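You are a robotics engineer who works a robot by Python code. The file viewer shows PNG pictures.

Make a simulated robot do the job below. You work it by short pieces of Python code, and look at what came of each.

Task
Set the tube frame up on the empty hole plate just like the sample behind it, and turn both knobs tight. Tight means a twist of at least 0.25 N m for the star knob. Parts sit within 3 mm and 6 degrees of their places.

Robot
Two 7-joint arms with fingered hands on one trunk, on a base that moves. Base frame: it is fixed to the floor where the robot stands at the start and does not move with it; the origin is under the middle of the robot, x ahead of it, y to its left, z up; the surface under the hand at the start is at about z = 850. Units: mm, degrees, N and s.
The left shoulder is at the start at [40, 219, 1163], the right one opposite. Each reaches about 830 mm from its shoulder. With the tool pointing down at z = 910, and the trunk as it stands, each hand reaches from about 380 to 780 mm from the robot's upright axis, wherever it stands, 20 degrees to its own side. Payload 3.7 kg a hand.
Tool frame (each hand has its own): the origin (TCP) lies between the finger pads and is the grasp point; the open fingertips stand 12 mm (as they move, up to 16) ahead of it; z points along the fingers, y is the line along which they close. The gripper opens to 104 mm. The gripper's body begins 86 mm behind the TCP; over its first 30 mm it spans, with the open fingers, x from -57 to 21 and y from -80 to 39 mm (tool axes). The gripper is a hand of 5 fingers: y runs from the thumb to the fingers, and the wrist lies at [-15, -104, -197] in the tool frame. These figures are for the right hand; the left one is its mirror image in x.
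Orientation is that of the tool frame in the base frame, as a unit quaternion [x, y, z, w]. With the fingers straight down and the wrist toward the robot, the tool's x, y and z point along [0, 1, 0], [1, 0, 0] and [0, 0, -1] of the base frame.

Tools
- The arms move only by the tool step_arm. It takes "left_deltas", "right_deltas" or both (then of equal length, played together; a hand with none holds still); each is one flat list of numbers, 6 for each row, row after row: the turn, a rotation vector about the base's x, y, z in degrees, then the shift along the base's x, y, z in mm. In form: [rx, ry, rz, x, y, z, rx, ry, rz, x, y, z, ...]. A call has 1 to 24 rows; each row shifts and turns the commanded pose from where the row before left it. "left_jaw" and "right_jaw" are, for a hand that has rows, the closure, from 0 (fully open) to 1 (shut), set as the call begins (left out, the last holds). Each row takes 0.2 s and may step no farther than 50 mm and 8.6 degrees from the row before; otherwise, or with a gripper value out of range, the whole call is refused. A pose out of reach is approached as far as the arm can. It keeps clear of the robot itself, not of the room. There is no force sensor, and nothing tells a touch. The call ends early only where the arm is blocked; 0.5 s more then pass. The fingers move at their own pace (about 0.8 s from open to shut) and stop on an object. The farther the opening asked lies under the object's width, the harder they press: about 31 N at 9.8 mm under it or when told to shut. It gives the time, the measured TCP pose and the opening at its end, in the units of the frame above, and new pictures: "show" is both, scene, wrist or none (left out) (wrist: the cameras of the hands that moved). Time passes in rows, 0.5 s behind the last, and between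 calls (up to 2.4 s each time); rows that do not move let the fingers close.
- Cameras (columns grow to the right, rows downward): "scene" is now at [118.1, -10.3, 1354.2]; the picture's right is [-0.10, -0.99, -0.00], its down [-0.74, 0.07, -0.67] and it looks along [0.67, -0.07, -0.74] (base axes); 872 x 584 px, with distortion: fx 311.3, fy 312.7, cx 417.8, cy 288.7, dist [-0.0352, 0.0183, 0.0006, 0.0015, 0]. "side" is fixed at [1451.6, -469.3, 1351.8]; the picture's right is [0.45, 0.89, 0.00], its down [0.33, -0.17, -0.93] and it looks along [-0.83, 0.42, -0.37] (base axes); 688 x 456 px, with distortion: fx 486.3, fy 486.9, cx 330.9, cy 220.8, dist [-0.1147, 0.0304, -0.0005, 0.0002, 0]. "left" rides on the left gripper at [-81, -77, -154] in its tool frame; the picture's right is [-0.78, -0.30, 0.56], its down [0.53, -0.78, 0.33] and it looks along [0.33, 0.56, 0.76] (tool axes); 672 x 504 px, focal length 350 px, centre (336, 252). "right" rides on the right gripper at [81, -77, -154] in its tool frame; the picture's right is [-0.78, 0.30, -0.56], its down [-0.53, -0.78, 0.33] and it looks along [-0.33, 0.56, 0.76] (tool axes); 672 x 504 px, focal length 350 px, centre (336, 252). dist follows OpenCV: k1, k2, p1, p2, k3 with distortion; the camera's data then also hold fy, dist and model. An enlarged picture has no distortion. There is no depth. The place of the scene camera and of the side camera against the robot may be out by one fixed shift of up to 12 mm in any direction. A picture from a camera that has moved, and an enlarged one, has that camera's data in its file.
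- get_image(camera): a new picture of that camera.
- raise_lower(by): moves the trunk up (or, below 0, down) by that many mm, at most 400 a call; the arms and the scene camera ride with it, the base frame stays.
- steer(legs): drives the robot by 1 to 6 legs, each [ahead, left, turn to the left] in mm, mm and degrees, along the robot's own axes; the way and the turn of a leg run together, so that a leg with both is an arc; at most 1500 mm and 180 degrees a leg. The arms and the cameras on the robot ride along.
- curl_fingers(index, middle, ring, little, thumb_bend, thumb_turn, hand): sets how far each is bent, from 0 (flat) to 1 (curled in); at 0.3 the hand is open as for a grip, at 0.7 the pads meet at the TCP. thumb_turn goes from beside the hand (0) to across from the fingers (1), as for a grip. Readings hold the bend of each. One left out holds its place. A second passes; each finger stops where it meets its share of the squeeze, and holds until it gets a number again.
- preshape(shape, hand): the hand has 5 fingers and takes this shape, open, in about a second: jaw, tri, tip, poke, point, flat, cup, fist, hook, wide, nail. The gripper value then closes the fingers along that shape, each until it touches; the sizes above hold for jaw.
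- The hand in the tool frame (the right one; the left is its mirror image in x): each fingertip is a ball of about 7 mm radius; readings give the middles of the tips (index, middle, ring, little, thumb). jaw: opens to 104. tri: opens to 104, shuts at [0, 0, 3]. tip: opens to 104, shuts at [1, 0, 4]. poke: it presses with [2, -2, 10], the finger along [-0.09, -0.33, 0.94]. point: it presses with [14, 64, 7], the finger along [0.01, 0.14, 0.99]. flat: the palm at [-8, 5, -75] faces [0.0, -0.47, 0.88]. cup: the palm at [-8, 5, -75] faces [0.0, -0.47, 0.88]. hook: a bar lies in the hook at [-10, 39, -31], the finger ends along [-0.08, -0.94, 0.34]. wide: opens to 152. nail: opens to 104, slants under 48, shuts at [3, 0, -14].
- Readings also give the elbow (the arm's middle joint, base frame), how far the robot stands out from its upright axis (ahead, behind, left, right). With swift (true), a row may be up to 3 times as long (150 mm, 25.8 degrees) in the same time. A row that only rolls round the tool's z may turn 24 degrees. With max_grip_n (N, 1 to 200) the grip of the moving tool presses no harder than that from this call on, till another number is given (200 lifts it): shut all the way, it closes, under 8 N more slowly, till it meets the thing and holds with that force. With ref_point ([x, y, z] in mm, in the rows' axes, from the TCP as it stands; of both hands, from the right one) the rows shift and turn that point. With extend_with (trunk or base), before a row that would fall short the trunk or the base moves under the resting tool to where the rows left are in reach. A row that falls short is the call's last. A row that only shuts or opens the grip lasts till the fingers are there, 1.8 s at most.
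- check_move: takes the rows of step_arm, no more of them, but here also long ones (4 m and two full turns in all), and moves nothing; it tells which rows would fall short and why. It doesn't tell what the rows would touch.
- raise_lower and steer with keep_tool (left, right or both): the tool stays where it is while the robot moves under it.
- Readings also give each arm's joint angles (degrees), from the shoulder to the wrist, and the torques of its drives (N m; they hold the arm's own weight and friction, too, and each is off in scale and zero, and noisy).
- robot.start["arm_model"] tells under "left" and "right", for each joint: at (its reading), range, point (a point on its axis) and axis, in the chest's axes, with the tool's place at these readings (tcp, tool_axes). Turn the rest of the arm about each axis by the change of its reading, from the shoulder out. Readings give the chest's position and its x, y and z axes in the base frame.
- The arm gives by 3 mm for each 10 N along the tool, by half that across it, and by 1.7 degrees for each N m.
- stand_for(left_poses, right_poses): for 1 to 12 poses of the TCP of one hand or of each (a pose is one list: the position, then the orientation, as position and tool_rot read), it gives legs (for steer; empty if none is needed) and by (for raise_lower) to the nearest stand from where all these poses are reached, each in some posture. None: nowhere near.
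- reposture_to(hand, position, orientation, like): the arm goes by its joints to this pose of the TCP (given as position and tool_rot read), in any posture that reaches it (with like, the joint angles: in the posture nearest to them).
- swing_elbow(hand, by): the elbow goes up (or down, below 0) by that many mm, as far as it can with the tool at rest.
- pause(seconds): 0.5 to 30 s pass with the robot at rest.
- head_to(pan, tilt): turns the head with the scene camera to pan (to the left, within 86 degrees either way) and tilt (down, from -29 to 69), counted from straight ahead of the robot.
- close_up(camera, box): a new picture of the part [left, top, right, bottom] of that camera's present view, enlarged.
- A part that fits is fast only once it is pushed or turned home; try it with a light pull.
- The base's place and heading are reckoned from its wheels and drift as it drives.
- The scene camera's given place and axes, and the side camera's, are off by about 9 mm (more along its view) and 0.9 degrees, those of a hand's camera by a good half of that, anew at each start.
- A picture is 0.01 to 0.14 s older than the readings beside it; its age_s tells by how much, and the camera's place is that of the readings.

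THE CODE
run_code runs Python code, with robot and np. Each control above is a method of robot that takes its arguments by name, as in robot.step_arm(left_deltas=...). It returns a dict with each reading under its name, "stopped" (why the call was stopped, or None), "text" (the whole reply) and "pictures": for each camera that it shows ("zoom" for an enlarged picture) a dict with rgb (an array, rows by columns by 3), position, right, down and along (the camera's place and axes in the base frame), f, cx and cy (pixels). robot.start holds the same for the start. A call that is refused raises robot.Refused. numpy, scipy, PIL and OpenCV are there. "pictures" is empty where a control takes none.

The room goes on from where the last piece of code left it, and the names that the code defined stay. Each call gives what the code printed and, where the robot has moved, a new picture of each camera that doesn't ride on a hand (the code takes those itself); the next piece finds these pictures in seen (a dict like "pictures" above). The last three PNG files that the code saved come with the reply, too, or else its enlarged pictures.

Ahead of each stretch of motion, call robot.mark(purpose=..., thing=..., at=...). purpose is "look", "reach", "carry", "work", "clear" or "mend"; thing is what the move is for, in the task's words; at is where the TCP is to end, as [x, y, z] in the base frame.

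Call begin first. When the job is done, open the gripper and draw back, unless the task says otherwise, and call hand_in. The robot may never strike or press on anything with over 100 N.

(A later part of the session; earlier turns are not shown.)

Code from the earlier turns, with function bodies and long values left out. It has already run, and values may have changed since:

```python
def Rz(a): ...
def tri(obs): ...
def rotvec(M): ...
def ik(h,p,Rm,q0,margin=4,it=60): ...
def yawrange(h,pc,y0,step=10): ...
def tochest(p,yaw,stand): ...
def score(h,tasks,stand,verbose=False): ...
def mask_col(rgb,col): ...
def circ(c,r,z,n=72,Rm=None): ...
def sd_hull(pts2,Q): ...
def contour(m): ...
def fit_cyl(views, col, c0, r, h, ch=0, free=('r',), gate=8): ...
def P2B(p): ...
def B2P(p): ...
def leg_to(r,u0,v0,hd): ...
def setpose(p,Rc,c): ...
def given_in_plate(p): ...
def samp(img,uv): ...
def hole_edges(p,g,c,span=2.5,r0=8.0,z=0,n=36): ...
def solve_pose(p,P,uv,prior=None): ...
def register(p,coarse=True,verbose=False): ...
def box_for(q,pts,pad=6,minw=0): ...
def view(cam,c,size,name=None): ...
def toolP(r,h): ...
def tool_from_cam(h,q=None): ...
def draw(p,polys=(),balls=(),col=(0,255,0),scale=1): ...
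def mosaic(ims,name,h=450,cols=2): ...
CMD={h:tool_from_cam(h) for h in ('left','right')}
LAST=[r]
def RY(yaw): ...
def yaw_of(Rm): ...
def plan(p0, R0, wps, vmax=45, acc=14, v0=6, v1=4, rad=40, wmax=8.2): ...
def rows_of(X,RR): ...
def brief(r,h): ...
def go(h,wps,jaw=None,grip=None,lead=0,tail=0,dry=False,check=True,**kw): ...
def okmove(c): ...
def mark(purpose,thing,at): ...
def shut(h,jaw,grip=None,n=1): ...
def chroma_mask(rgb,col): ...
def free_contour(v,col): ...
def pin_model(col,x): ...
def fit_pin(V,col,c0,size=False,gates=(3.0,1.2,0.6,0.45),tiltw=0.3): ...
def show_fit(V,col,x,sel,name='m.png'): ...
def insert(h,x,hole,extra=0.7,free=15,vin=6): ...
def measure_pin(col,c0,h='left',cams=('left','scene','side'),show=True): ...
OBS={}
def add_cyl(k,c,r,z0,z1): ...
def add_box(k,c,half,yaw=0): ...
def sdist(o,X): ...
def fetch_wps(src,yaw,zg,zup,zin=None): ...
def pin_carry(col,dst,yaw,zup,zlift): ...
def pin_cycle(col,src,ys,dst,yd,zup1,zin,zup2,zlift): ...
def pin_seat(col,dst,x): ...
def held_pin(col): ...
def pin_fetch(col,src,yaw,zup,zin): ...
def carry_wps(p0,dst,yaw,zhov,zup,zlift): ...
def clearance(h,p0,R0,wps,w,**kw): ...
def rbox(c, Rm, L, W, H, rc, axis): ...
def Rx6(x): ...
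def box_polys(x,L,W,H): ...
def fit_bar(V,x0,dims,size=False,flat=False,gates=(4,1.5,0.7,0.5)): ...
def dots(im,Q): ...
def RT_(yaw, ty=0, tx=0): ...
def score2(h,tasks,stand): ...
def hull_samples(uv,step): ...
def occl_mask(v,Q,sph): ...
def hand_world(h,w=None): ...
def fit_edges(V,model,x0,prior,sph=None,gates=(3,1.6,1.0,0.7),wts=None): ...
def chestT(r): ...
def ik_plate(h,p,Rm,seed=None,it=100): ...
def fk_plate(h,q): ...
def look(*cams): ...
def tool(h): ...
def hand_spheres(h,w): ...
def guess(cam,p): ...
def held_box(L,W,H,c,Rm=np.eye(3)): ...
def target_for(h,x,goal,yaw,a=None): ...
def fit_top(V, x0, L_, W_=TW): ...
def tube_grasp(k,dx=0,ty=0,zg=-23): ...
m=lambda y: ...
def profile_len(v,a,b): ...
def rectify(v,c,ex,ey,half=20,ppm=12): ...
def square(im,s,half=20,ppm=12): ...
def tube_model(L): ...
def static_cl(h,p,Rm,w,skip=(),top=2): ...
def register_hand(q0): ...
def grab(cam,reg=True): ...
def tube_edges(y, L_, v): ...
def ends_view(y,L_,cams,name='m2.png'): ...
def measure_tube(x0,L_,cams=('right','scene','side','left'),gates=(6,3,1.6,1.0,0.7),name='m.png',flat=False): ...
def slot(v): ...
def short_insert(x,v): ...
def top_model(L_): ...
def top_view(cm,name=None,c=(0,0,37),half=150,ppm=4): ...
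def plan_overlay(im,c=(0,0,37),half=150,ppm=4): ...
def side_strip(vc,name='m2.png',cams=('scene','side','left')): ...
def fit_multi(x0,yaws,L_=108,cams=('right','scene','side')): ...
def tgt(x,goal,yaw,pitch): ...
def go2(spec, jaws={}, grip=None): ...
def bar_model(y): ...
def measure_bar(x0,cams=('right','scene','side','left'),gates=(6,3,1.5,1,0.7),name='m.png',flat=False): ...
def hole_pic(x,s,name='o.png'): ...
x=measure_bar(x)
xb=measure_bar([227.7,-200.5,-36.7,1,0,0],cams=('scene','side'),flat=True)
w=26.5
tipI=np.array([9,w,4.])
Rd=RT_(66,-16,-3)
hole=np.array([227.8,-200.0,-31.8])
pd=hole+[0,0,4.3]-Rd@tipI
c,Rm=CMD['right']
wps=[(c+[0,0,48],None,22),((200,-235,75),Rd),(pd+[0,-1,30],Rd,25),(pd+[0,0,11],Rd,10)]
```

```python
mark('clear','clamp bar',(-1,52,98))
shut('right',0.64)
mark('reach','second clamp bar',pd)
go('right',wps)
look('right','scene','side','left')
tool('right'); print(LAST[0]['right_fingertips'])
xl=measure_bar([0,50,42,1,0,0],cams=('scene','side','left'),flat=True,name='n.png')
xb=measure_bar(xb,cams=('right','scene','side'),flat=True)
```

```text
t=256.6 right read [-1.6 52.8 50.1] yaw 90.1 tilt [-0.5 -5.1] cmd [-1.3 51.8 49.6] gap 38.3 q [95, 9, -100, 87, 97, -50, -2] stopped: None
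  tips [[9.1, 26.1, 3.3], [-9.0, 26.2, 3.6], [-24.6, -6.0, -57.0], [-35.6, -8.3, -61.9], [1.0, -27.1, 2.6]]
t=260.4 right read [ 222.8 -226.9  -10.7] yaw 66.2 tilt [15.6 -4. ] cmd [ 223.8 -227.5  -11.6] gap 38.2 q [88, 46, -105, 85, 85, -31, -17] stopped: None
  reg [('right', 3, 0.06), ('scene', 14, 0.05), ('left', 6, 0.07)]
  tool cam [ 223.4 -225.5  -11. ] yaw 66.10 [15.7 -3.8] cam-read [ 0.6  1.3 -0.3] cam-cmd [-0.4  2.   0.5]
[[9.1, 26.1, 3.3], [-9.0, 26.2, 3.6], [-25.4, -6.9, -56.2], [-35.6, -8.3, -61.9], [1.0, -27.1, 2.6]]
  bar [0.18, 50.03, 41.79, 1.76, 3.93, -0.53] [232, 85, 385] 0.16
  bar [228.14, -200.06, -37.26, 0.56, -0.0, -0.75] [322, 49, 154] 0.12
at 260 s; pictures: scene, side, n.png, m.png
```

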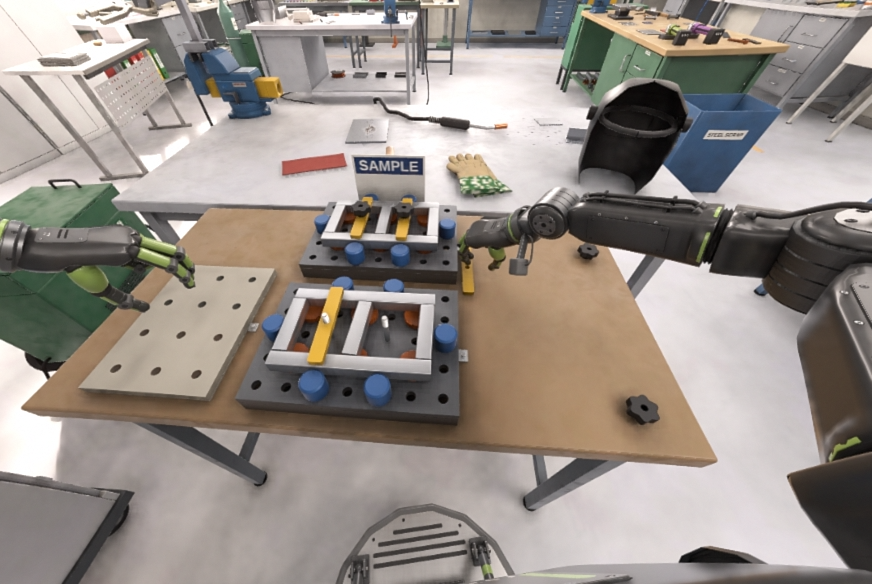

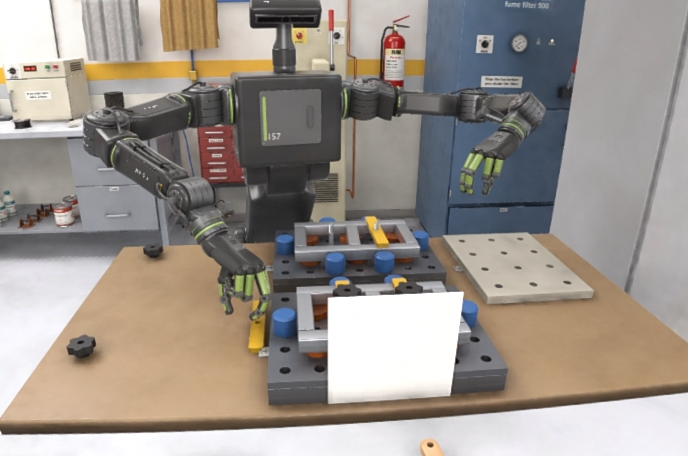

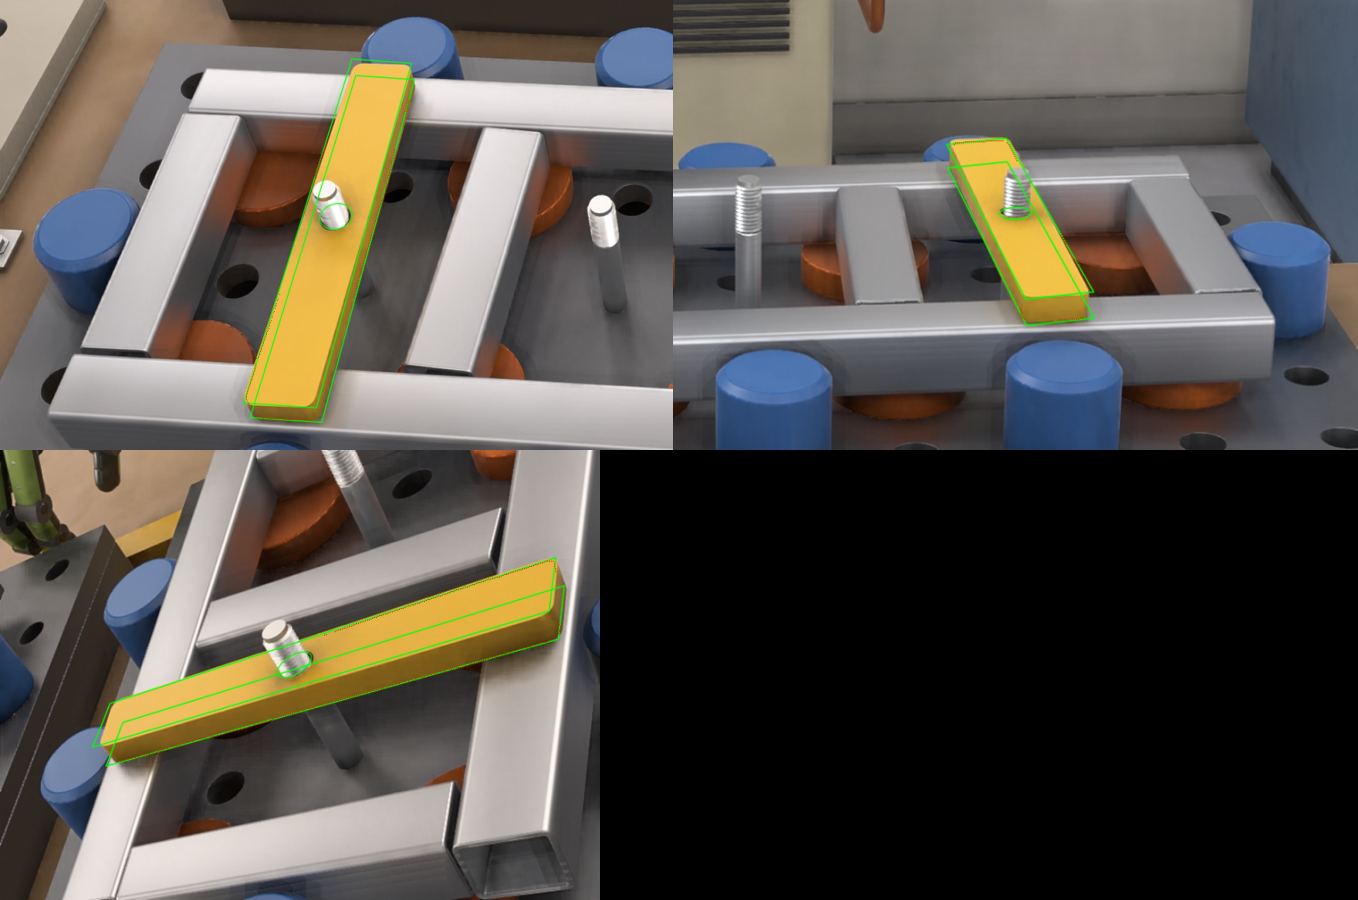

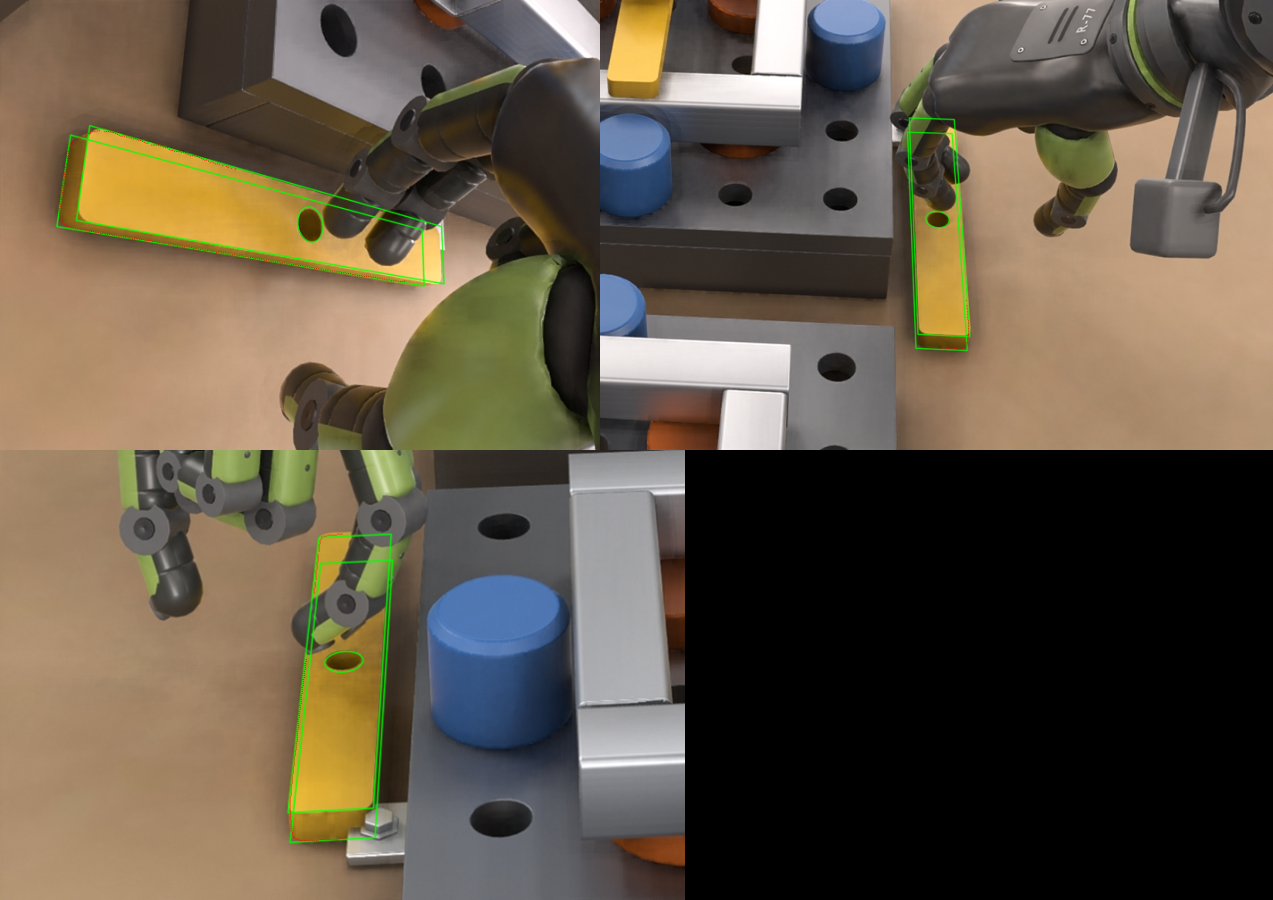

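```python
pr,Rr=toolP(LAST[0],'right'); T=np.array(LAST[0]['right_fingertips'])
ti=pr+Rr@T[0]; print(ti, pr+Rr@T[1], pr+Rr@T[4])
ims=[]
for c in ('right','scene','side'):
    v=view(c,(228,-200,-24),50)
    ims.append(draw(v,[circ(xb[:3],5.5,5)],[(ti,7),(pr+Rr@T[1],7)]))
mosaic(ims,'n.png')
```

```text
[ 226.3 -199.6  -15.1] [ 242.2 -206.7  -10.4] [ 211.8 -251.4  -14.8]
at 260 s; pictures: n.png
```

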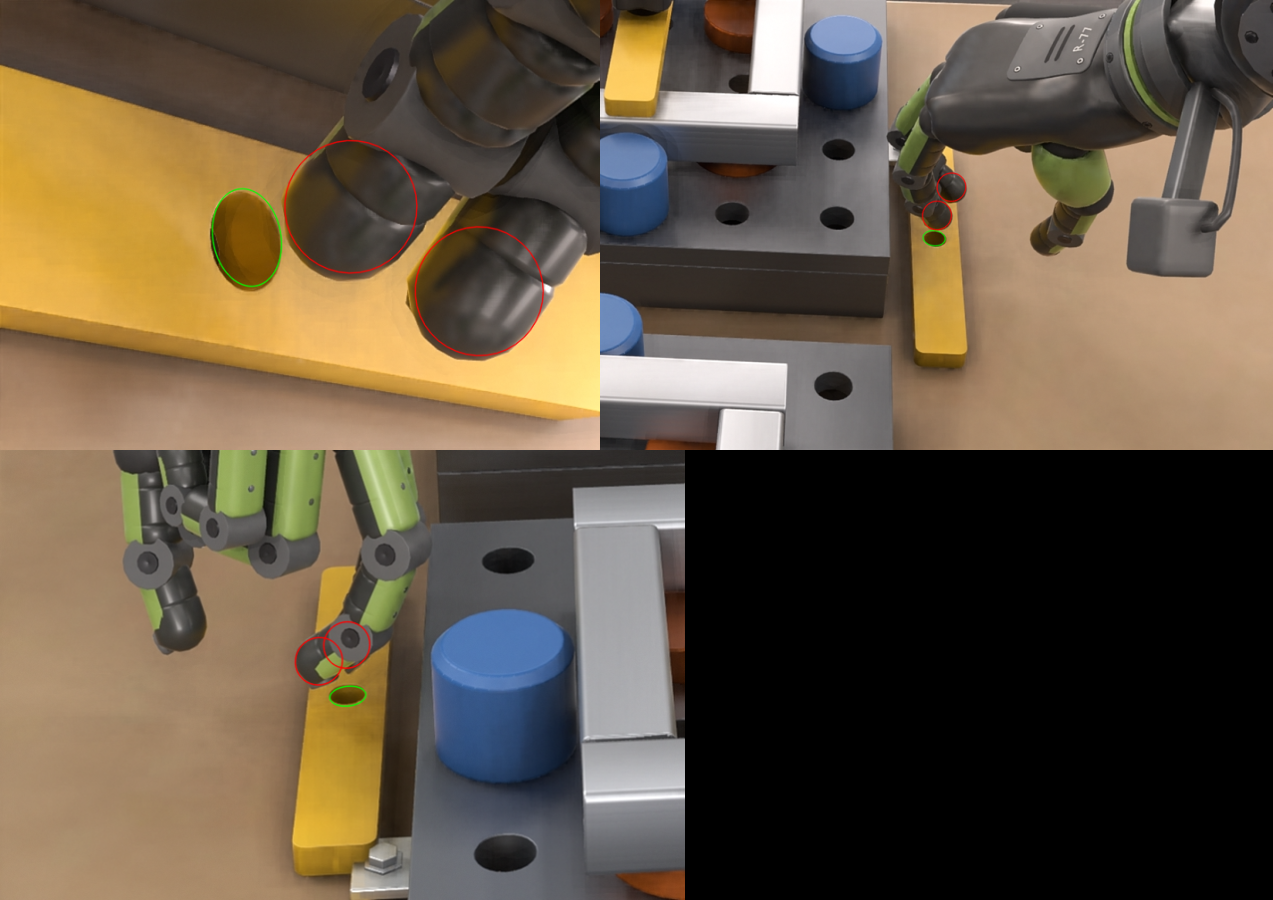

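```python
c,Rm=CMD['right']; p1=c+[1.5,0,-14.6]; p2=p1+[-14,-44,0]
mark('work','second clamp bar',p2)
go('right',[(p1,None,6),(p2,None,11)],v0=4,v1=3,rad=0.8,acc=5)
look('right','scene','side'); tool('right'); print(LAST[0]['right_fingertips'])
xb=measure_bar(np.r_[xb[:3]+[-13,-42,0],0,0,0],cams=('right','scene','side'),gates=(10,6,3,1.5,1,0.7),flat=True)
```

```text
t=262.5 right read [ 209.5 -269.9  -23. ] yaw 66.1 tilt [15.8 -3.5] cmd [ 211.3 -271.5  -26.2] gap 38.7 q [86, 53, -104, 88, 87, -30, -23] stopped: None
  reg [('right', 2, 0.01), ('scene', 14, 0.07)]
  tool cam [ 211.5 -268.2  -23.3] yaw 66.03 [15.8 -3.5] cam-read [ 1.9  1.7 -0.3] cam-cmd [0.2 3.4 2.9]
[[9.1, 26.1, 3.3], [-9.0, 26.2, 3.6], [-25.4, -6.9, -56.2], [-35.6, -8.3, -61.9], [1.0, -27.1, 2.6]]
  bar [216.66, -238.26, -37.28, 0.92, -0.0, -0.48] [232, 103, 139] 0.13
at 262 s; pictures: scene, side, m.png
```

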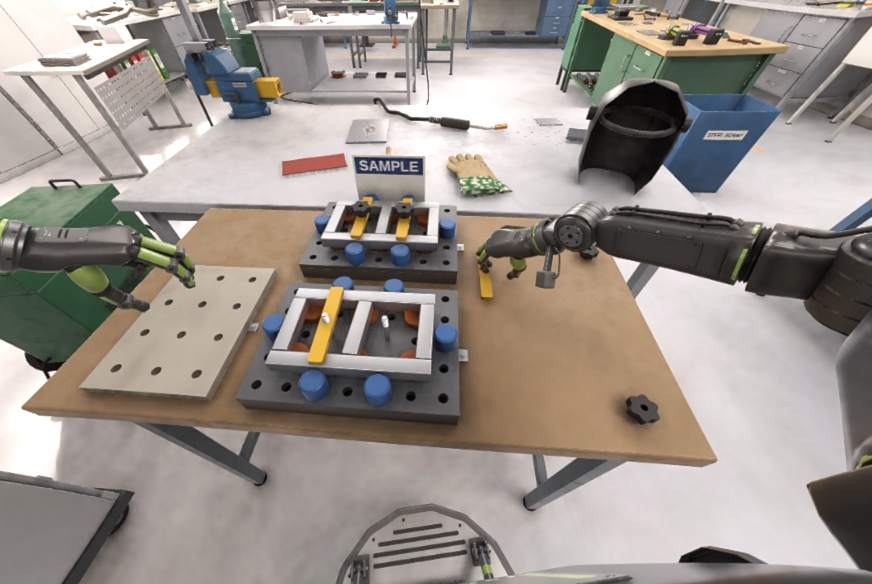

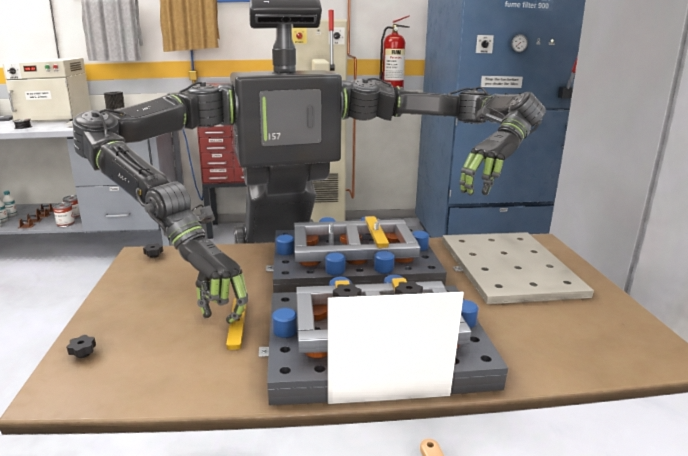

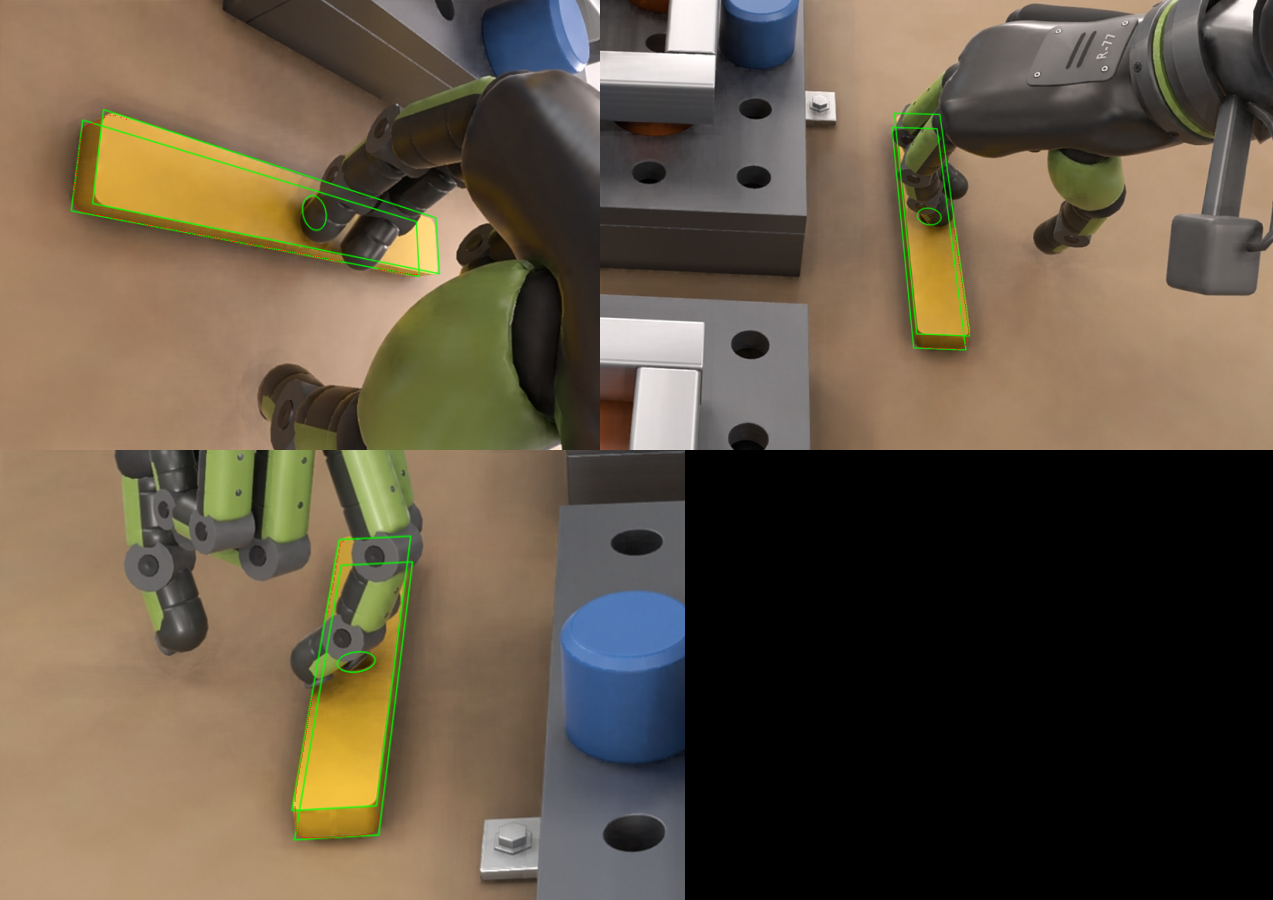

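```python
OBS['barF']=('b',np.array([216.7,-238.3,-36.9]),np.array([77,12,5.]),0.9)
c,Rm=CMD['right']; Rg=RT_(90.9,0,-1.2); pg=np.array([216.7+0.8,-238.3-0.5,-30.6])
wps=[(c+[0,0.5,15],None,8),(pg+[0,0,21],Rg),(pg+[0,0,14],Rg,5)]
print(clearance('right',c+[0,2,4],Rm,wps,26.5,top=4,rad=6)); print(static_cl('right',pg+[0,0,2],Rg,26.5,top=4))
go('right',wps+[(pg,Rg,5)],rad=6,dry=True,vmax=25)
mark('reach','second clamp bar',pg)
go('right',wps,rad=6,vmax=25,jaw=0.62)
look('right','scene','side'); tool('right'); print(LAST[0]['right_fingertips'])
xb=measure_bar(xb,cams=('right','scene','side'),flat=True)
```

```text
[(-3.0, 'barF', [212.0, -270.0, -22.0]), (7.1, 'table', [212.0, -270.0, -22.0]), (12.0, 'splate', [218.0, -239.0, -17.0]), (12.1, 'sframe', [218.0, -239.0, -17.0])]
[(1.8, 'table'), (6.3, 'barF'), (8.7, 'splate'), (12.1, 'sframe')]
11 rows every row is in reach
right fingertips at the last pose, as now bent (base frame): [[713.0, -248.0, 858.0], [729.0, -255.0, 858.0], [732.0, -293.0, 917.0], [742.0, -298.0, 923.0], [702.0, -301.0, 858.0]]
t=264.3 right read [ 216.6 -239.7  -15.9] yaw 90.8 tilt [0.2 1.3] cmd [ 217.5 -238.8  -16.6] gap 39.6 q [80, 35, -88, 52, 123, -66, -73] stopped: None
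  reg [('right', 4, 0.04), ('scene', 13, 0.04)]
  tool cam [ 216.1 -236.4  -15.8] yaw 90.83 [0.2 1.4] cam-read [-0.5  3.3  0.1] cam-cmd [-1.4  2.4  0.8]
[[9.1, 26.1, 3.3], [-8.9, 27.4, 3.6], [-25.4, -6.9, -56.2], [-35.6, -8.3, -61.9], [1.0, -27.1, 2.6]]
  bar [215.98, -239.76, -36.54, 0.79, -0.0, 0.21] [296, 161, 151] 0.19
at 264 s; pictures: scene, side, m.png
```

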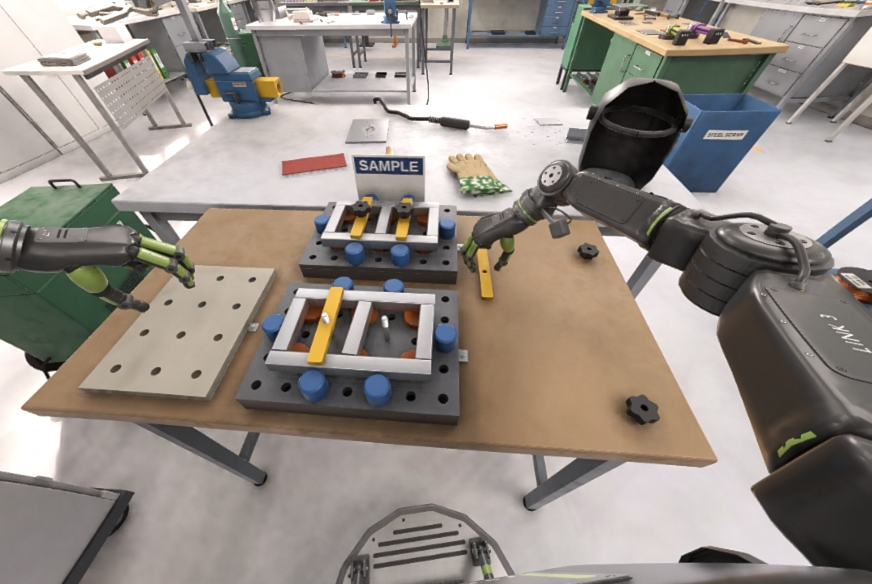

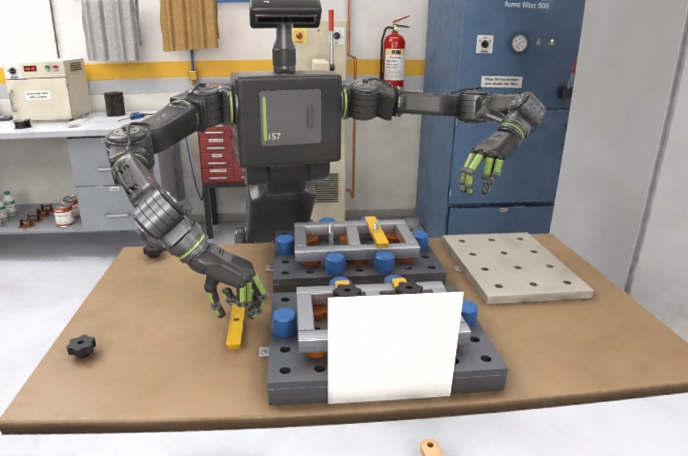

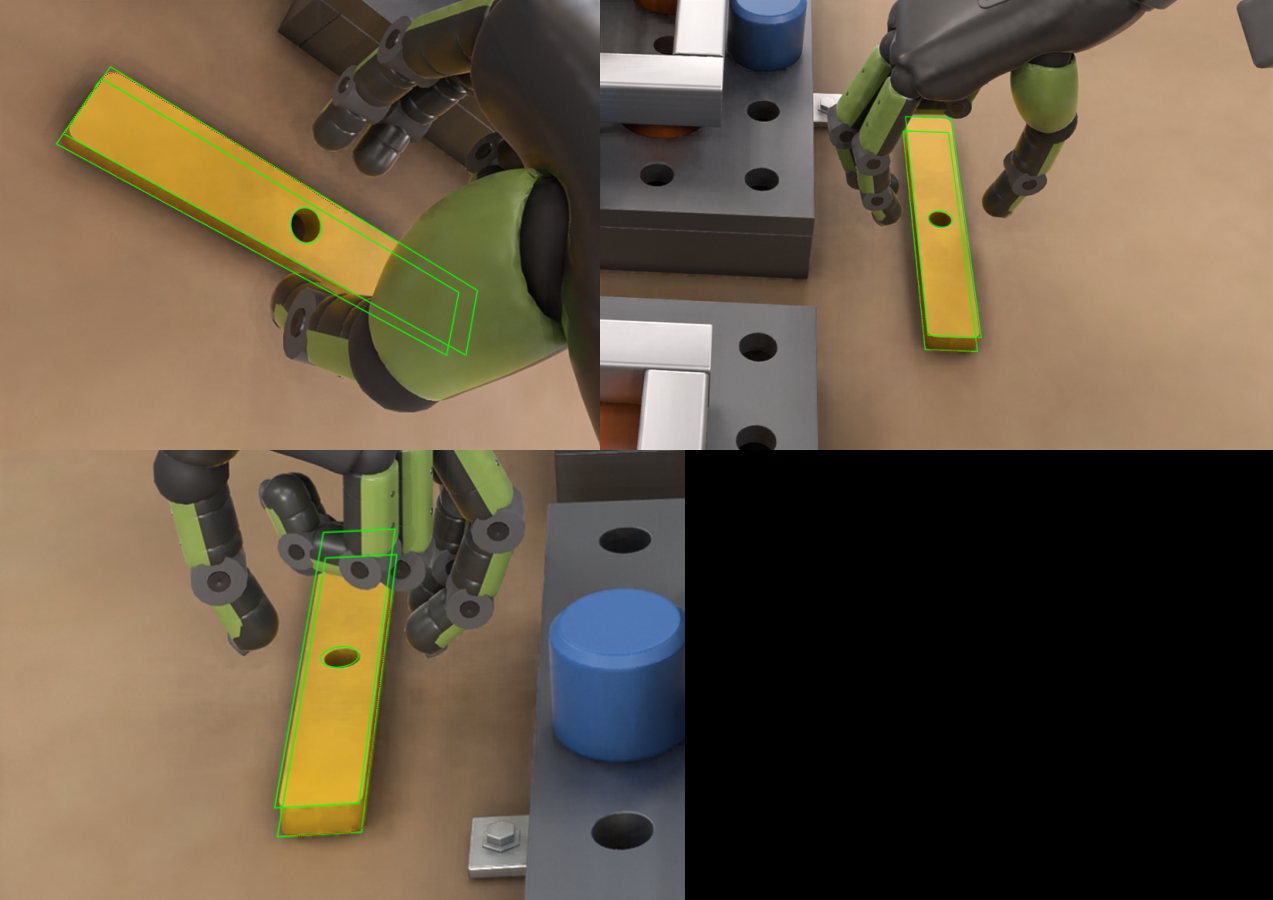

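```python
c,Rm=CMD['right']
go('right',[(c+[-0.2,-0.7,-14.0],None,6)],v0=5,v1=2,acc=4)
shut('right',1.0,18)
look('right','scene','side'); tool('right')
xb=measure_bar(xb,cams=('right','scene','side'))
```

```text
t=265.9 right read [ 217.9 -239.1  -29.7] yaw 90.9 tilt [-0.   1.2] cmd [ 217.3 -239.5  -30.6] gap 39.6 q [80, 34, -90, 51, 124, -65, -74] stopped: None
t=267.2 right read [ 218.  -238.6  -29.5] yaw 90.8 tilt [0.1 1.1] cmd [ 217.3 -239.5  -30.6] gap 19.0 q [80, 34, -90, 51, 124, -65, -74] stopped: None
  tips [[8.7, 16.1, 4.0], [-7.6, 15.7, 3.6], [-25.4, -6.9, -56.2], [-35.7, -8.2, -63.2], [0.3, -19.0, 2.7]]
  reg [('right', 3, 0.05), ('scene', 13, 0.05)]
  tool cam [ 216.4 -236.4  -29.9] yaw 90.71 [0.2 1.2] cam-read [-1.7  2.2 -0.4] cam-cmd [-0.9  3.1  0.7]
  bar [215.82, -239.43, -36.81, 0.92, -5.32, 0.36] [249, 132, 157] 0.13
at 267 s; pictures: scene, side, m.png
```

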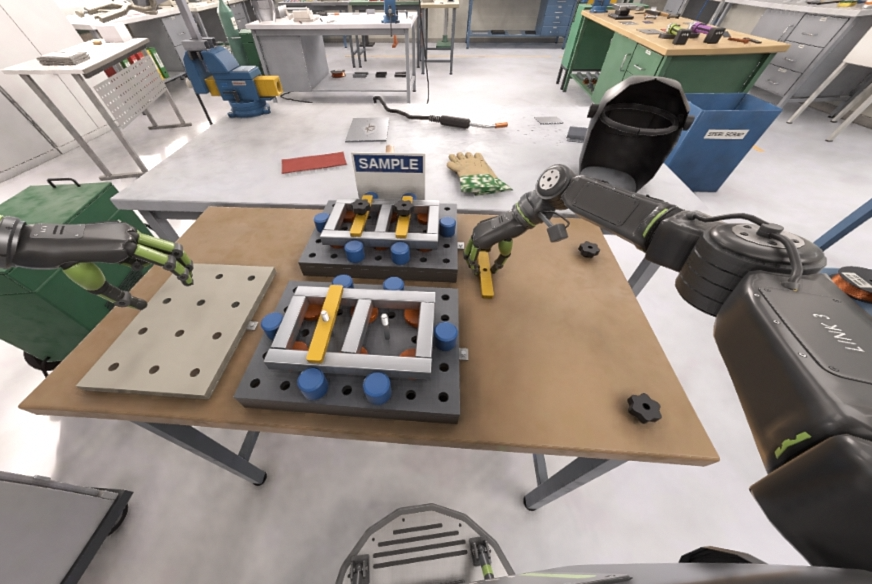

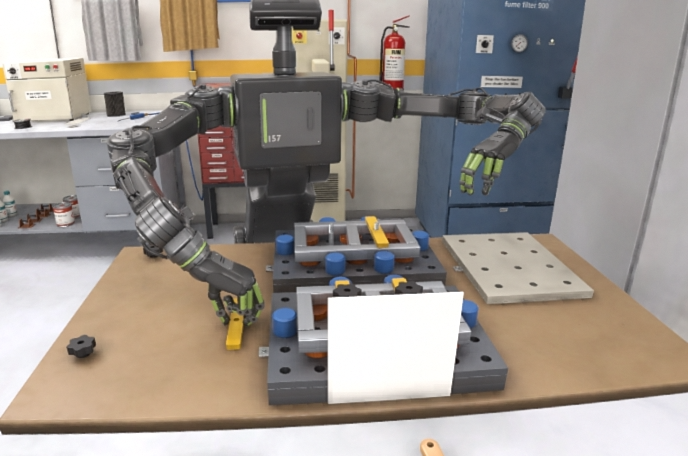

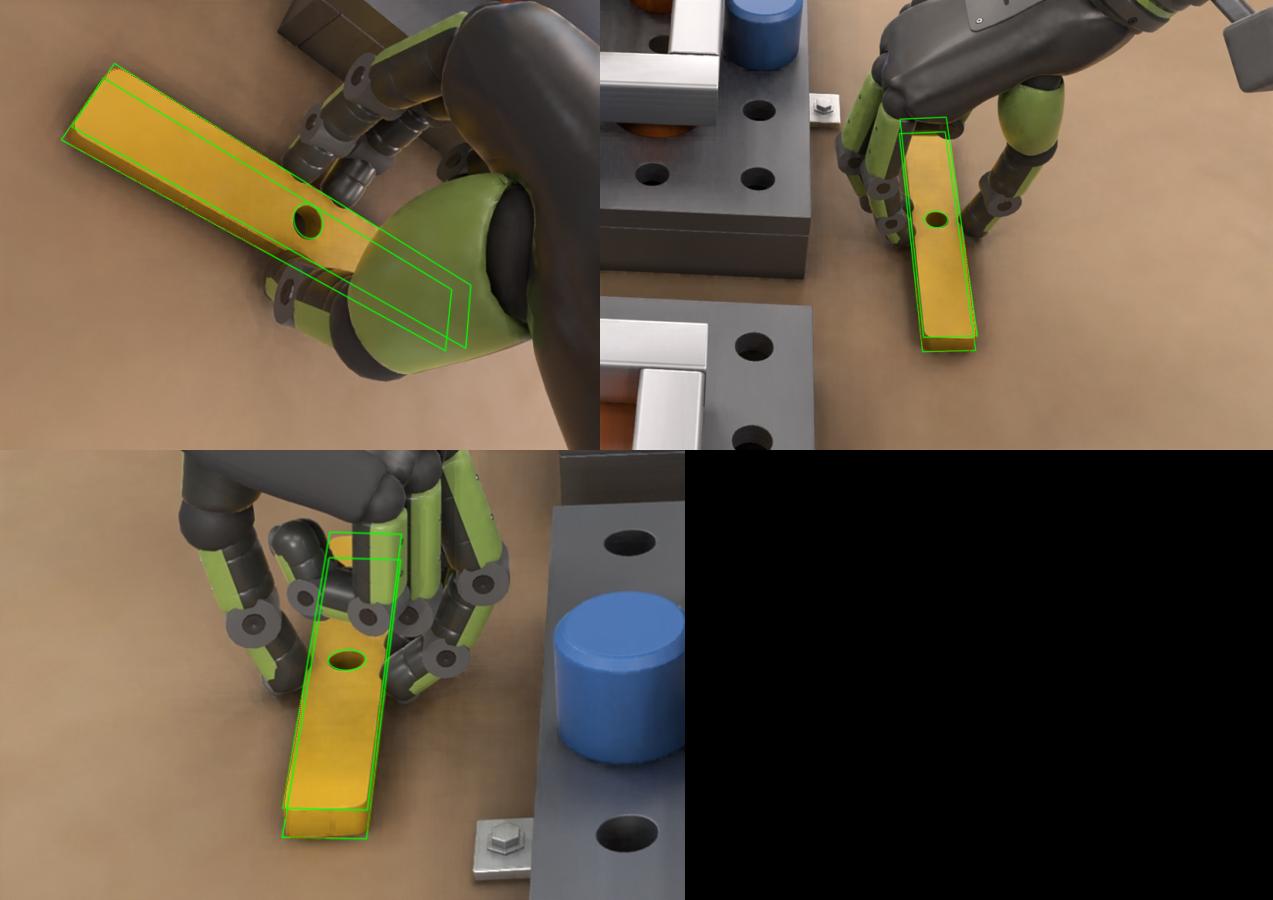

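```python
mark('carry','second clamp bar',(0,-50,50))
c,Rm=CMD['right']
go('right',[(c+[0,0,22],None,9)],v0=3,v1=7,acc=4)
look('right','scene','side'); tool('right'); print(LAST[0]['right_fingertips'])
xb=measure_bar(xb+[0,0,20,0,5,0],cams=('right','scene','side'))
c,Rm=CMD['right']
wps=[(c+[-6,-2,85],None,30),((30,-75,105),RT_(90,0,-1.2),35),((0,-50,96),None,12),((0,-50,83),None,6)]
print(clearance('right',c,Rm,wps,17,held=held_box(154,24,10,(0,-2,8)),skip=('barF','table'),top=5))
go('right',wps,dry=True,acc=10,v1=2)
```

```text
t=268.3 right read [ 216.6 -238.4   -9. ] yaw 90.8 tilt [0.1 1.1] cmd [ 217.3 -239.5   -8.6] gap 16.9 q [81, 35, -90, 53, 124, -66, -73] stopped: None
  reg [('right', 4, 0.01), ('scene', 13, 0.05)]
  tool cam [ 216.8 -236.7   -9. ] yaw 90.85 [0.1 1.2] cam-read [0.2 1.7 0. ] cam-cmd [-0.5  2.8 -0.4]
[[7.7, 15.9, 3.9], [-8.3, 15.1, 3.8], [-25.1, -5.7, -63.5], [-37.2, -6.9, -68.4], [-0.3, -18.6, 2.3]]
  bar [216.19, -239.35, -16.34, 0.43, -7.12, 0.88] [248, 135, 148] 0.12
[(6.8, 'studR', [1.0, -50.0, 83.0]), (16.6, 'sframe', [218.0, -240.0, -9.0]), (20.4, 'splate', [218.0, -240.0, -9.0]), (32.8, 'far tube', [1.0, -50.0, 83.0]), (32.8, 'near tube', [1.0, -50.0, 83.0])]
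18 rows every row is in reach
right fingertips at the last pose, as now bent (base frame): [[581.0, -1.0, 972.0], [595.0, -8.0, 972.0], [603.0, -35.0, 1039.0], [614.0, -39.0, 1044.0], [575.0, -35.0, 972.0]]
at 268 s; pictures: scene, side, m.png
```

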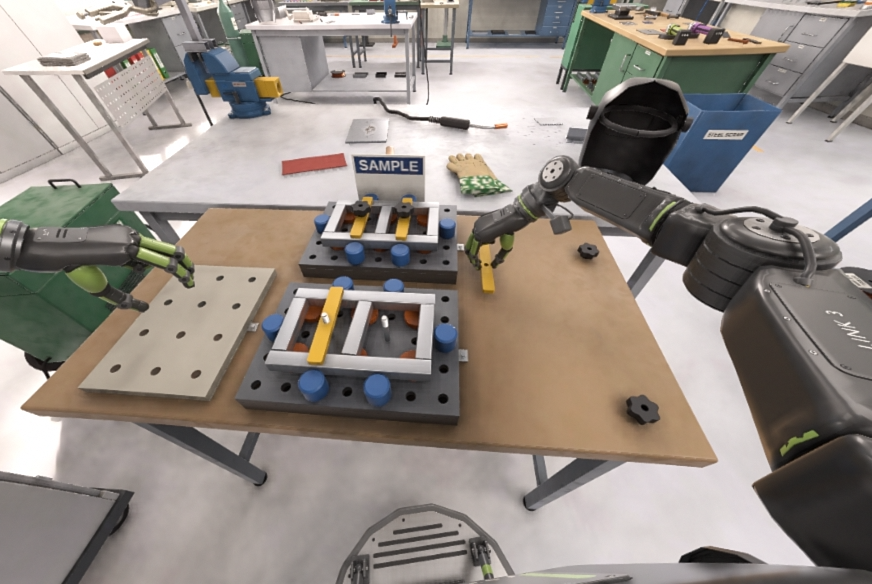

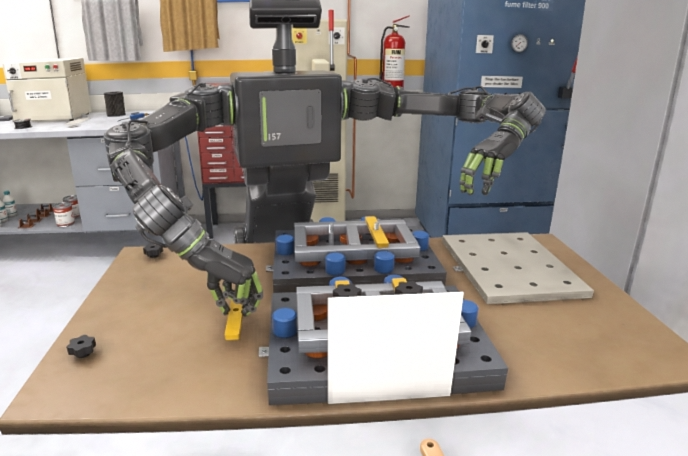

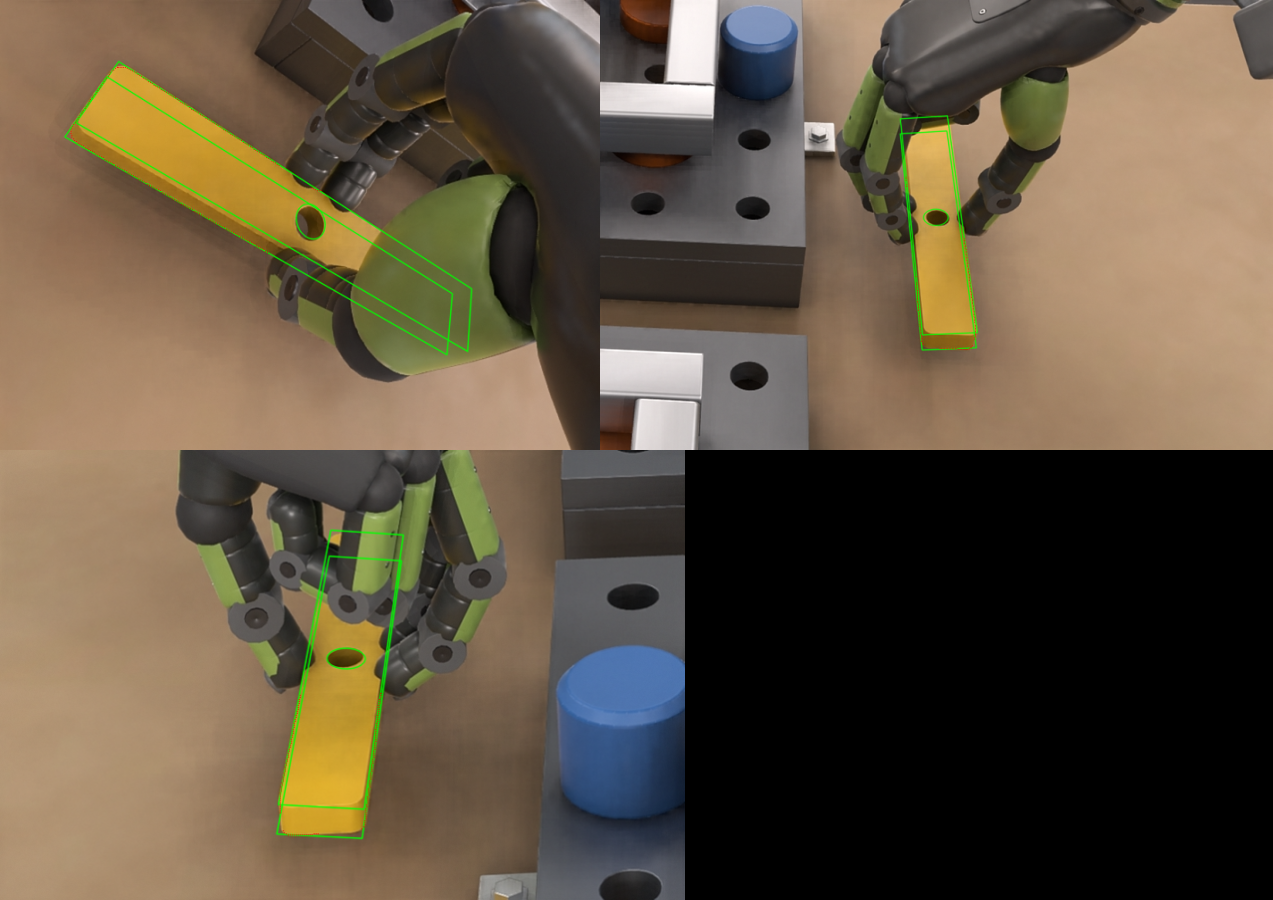

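```python
wps=[(c+[-6,-2,85],None,30),((30,-75,105),RT_(90.3,0,-1.2),35),((0.6,-50.3,96),None,12),((0.6,-50.3,83),None,6)]
go('right',wps,acc=10,v1=2)
look('right','scene','side','left'); tool('right'); print(LAST[0]['right_fingertips'])
x=measure_bar([0,-50,75,0,-3,0])
hole_pic(x,-50)
```

```text
t=272.6 right read [ -0.6 -49.4  81.6] yaw 90.4 tilt [0.  0.9] cmd [  0.6 -50.3  83. ] gap 15.8 q [100, 31, -102, 107, 100, -44, -6] stopped: None
  reg [('right', 3, 0.1), ('scene', 9, 0.04), ('left', 5, 0.03)]
  tool cam [  0.6 -46.4  81.7] yaw 90.35 [0.1 1.1] cam-read [1.2 3.  0.1] cam-cmd [-0.   3.9 -1.3]
[[9.5, 15.9, 3.5], [-9.7, 14.4, 4.3], [-26.0, -4.2, -64.7], [-36.9, -5.9, -71.2], [-0.3, -18.6, 2.3]]
  bar [0.66, -48.52, 74.48, -1.01, 3.17, -0.9] [127, 250, 51, 305] 0.14
  hole bottom [0.74, -48.24, 69.49]
at 273 s; pictures: scene, side, m.png, o.png
```

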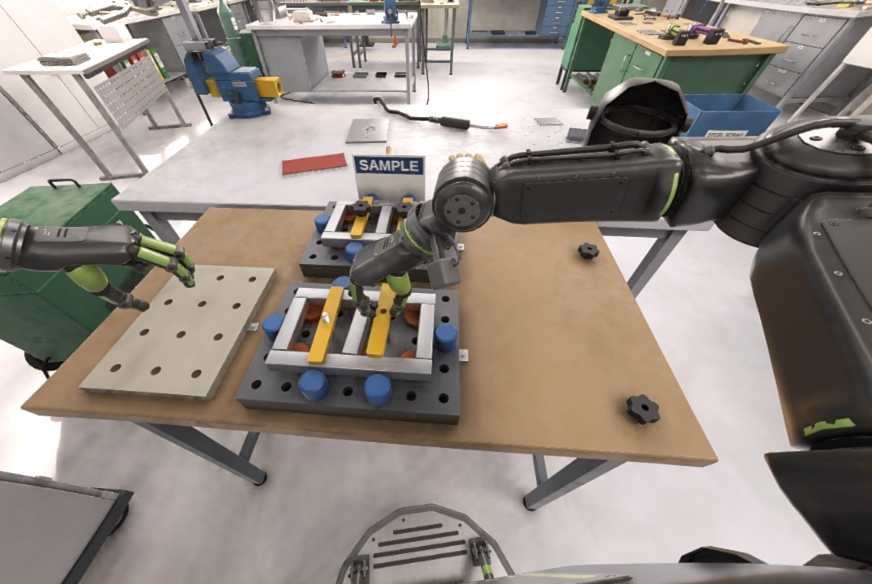

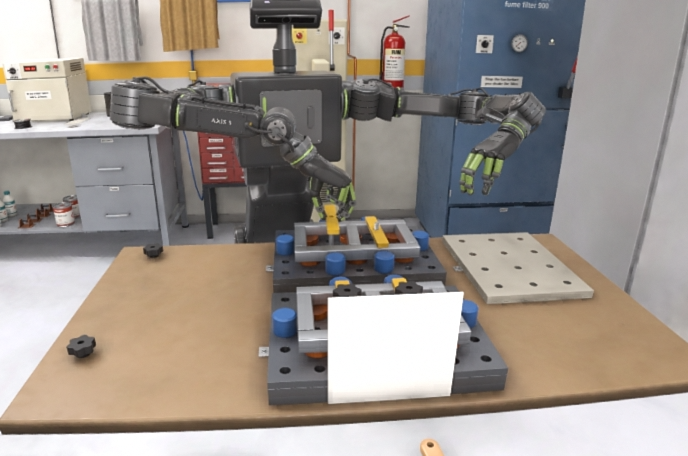

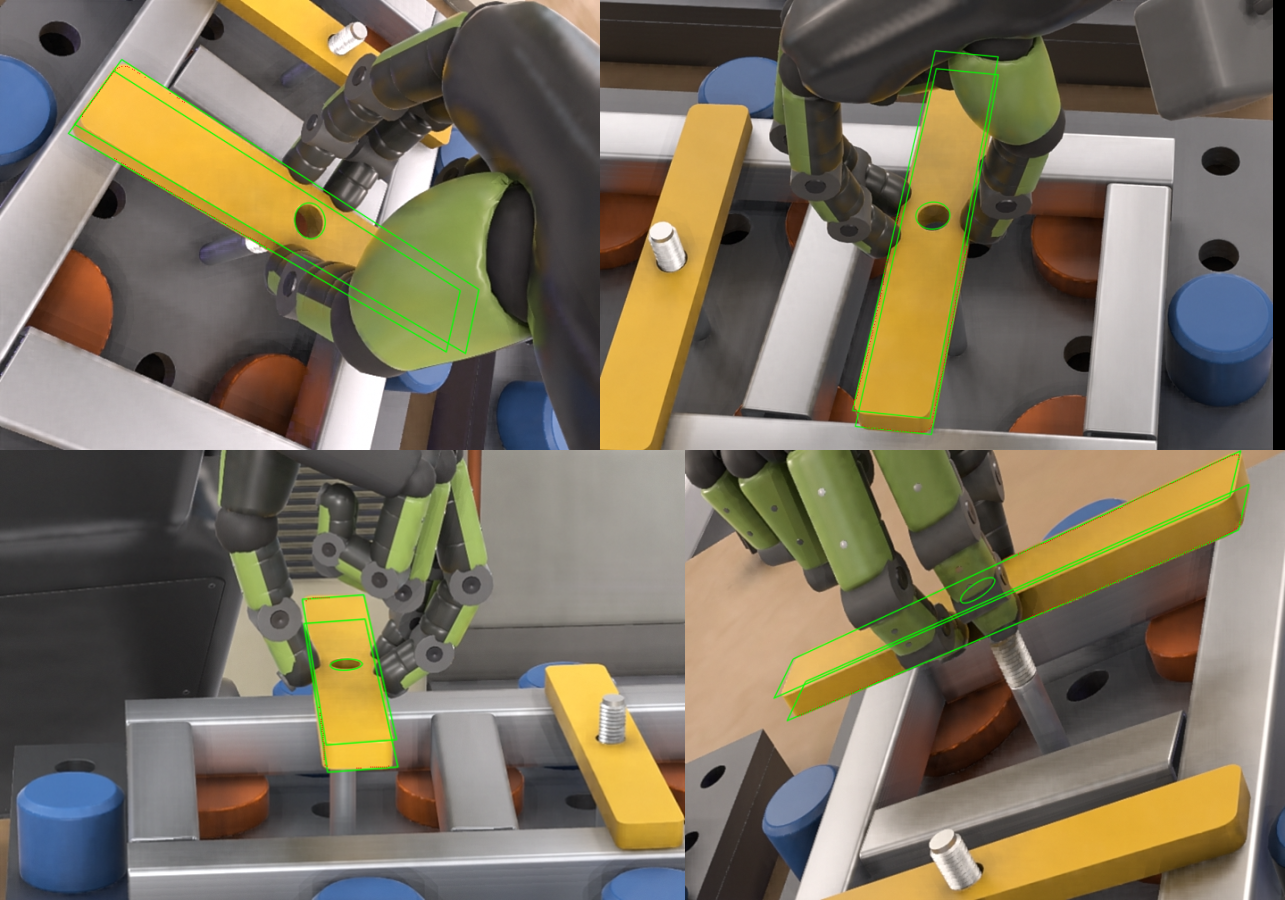

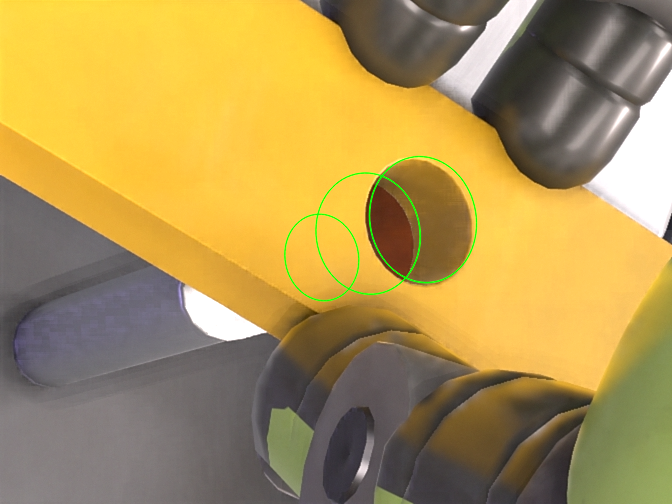

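```python
c,Rm=CMD['right']
go('right',[(c+[-0.5,-1.5,-4.6],Rz(0.8)@Rm,2)],v0=2,v1=1.5,vmax=4,wmax=2.5)
look('right','scene','side','left'); tool('right')
x=measure_bar(x+[-0.5,-1.4,-4.5,0.8,0,0])
hole_pic(x,-50)
```

```text
t=273.6 right read [  0.4 -50.5  78.4] yaw 90.9 tilt [-0.1  0.9] cmd [  0.1 -51.8  78.4] gap 15.8 q [100, 31, -102, 107, 100, -43, -7] stopped: None
  reg [('right', 4, 0.11), ('scene', 9, 0.04), ('left', 5, 0.03)]
  tool cam [  0.1 -48.1  77. ] yaw 90.83 [-0.1  1.1] cam-read [-0.3  2.4 -1.4] cam-cmd [-0.   3.7 -1.4]
  bar [0.21, -50.95, 69.89, 0.61, 3.37, 0.17] [151, 210, 48, 307] 0.15
  hole bottom [0.19, -50.65, 64.9]
at 274 s; pictures: scene, side, m.png, o.png
```

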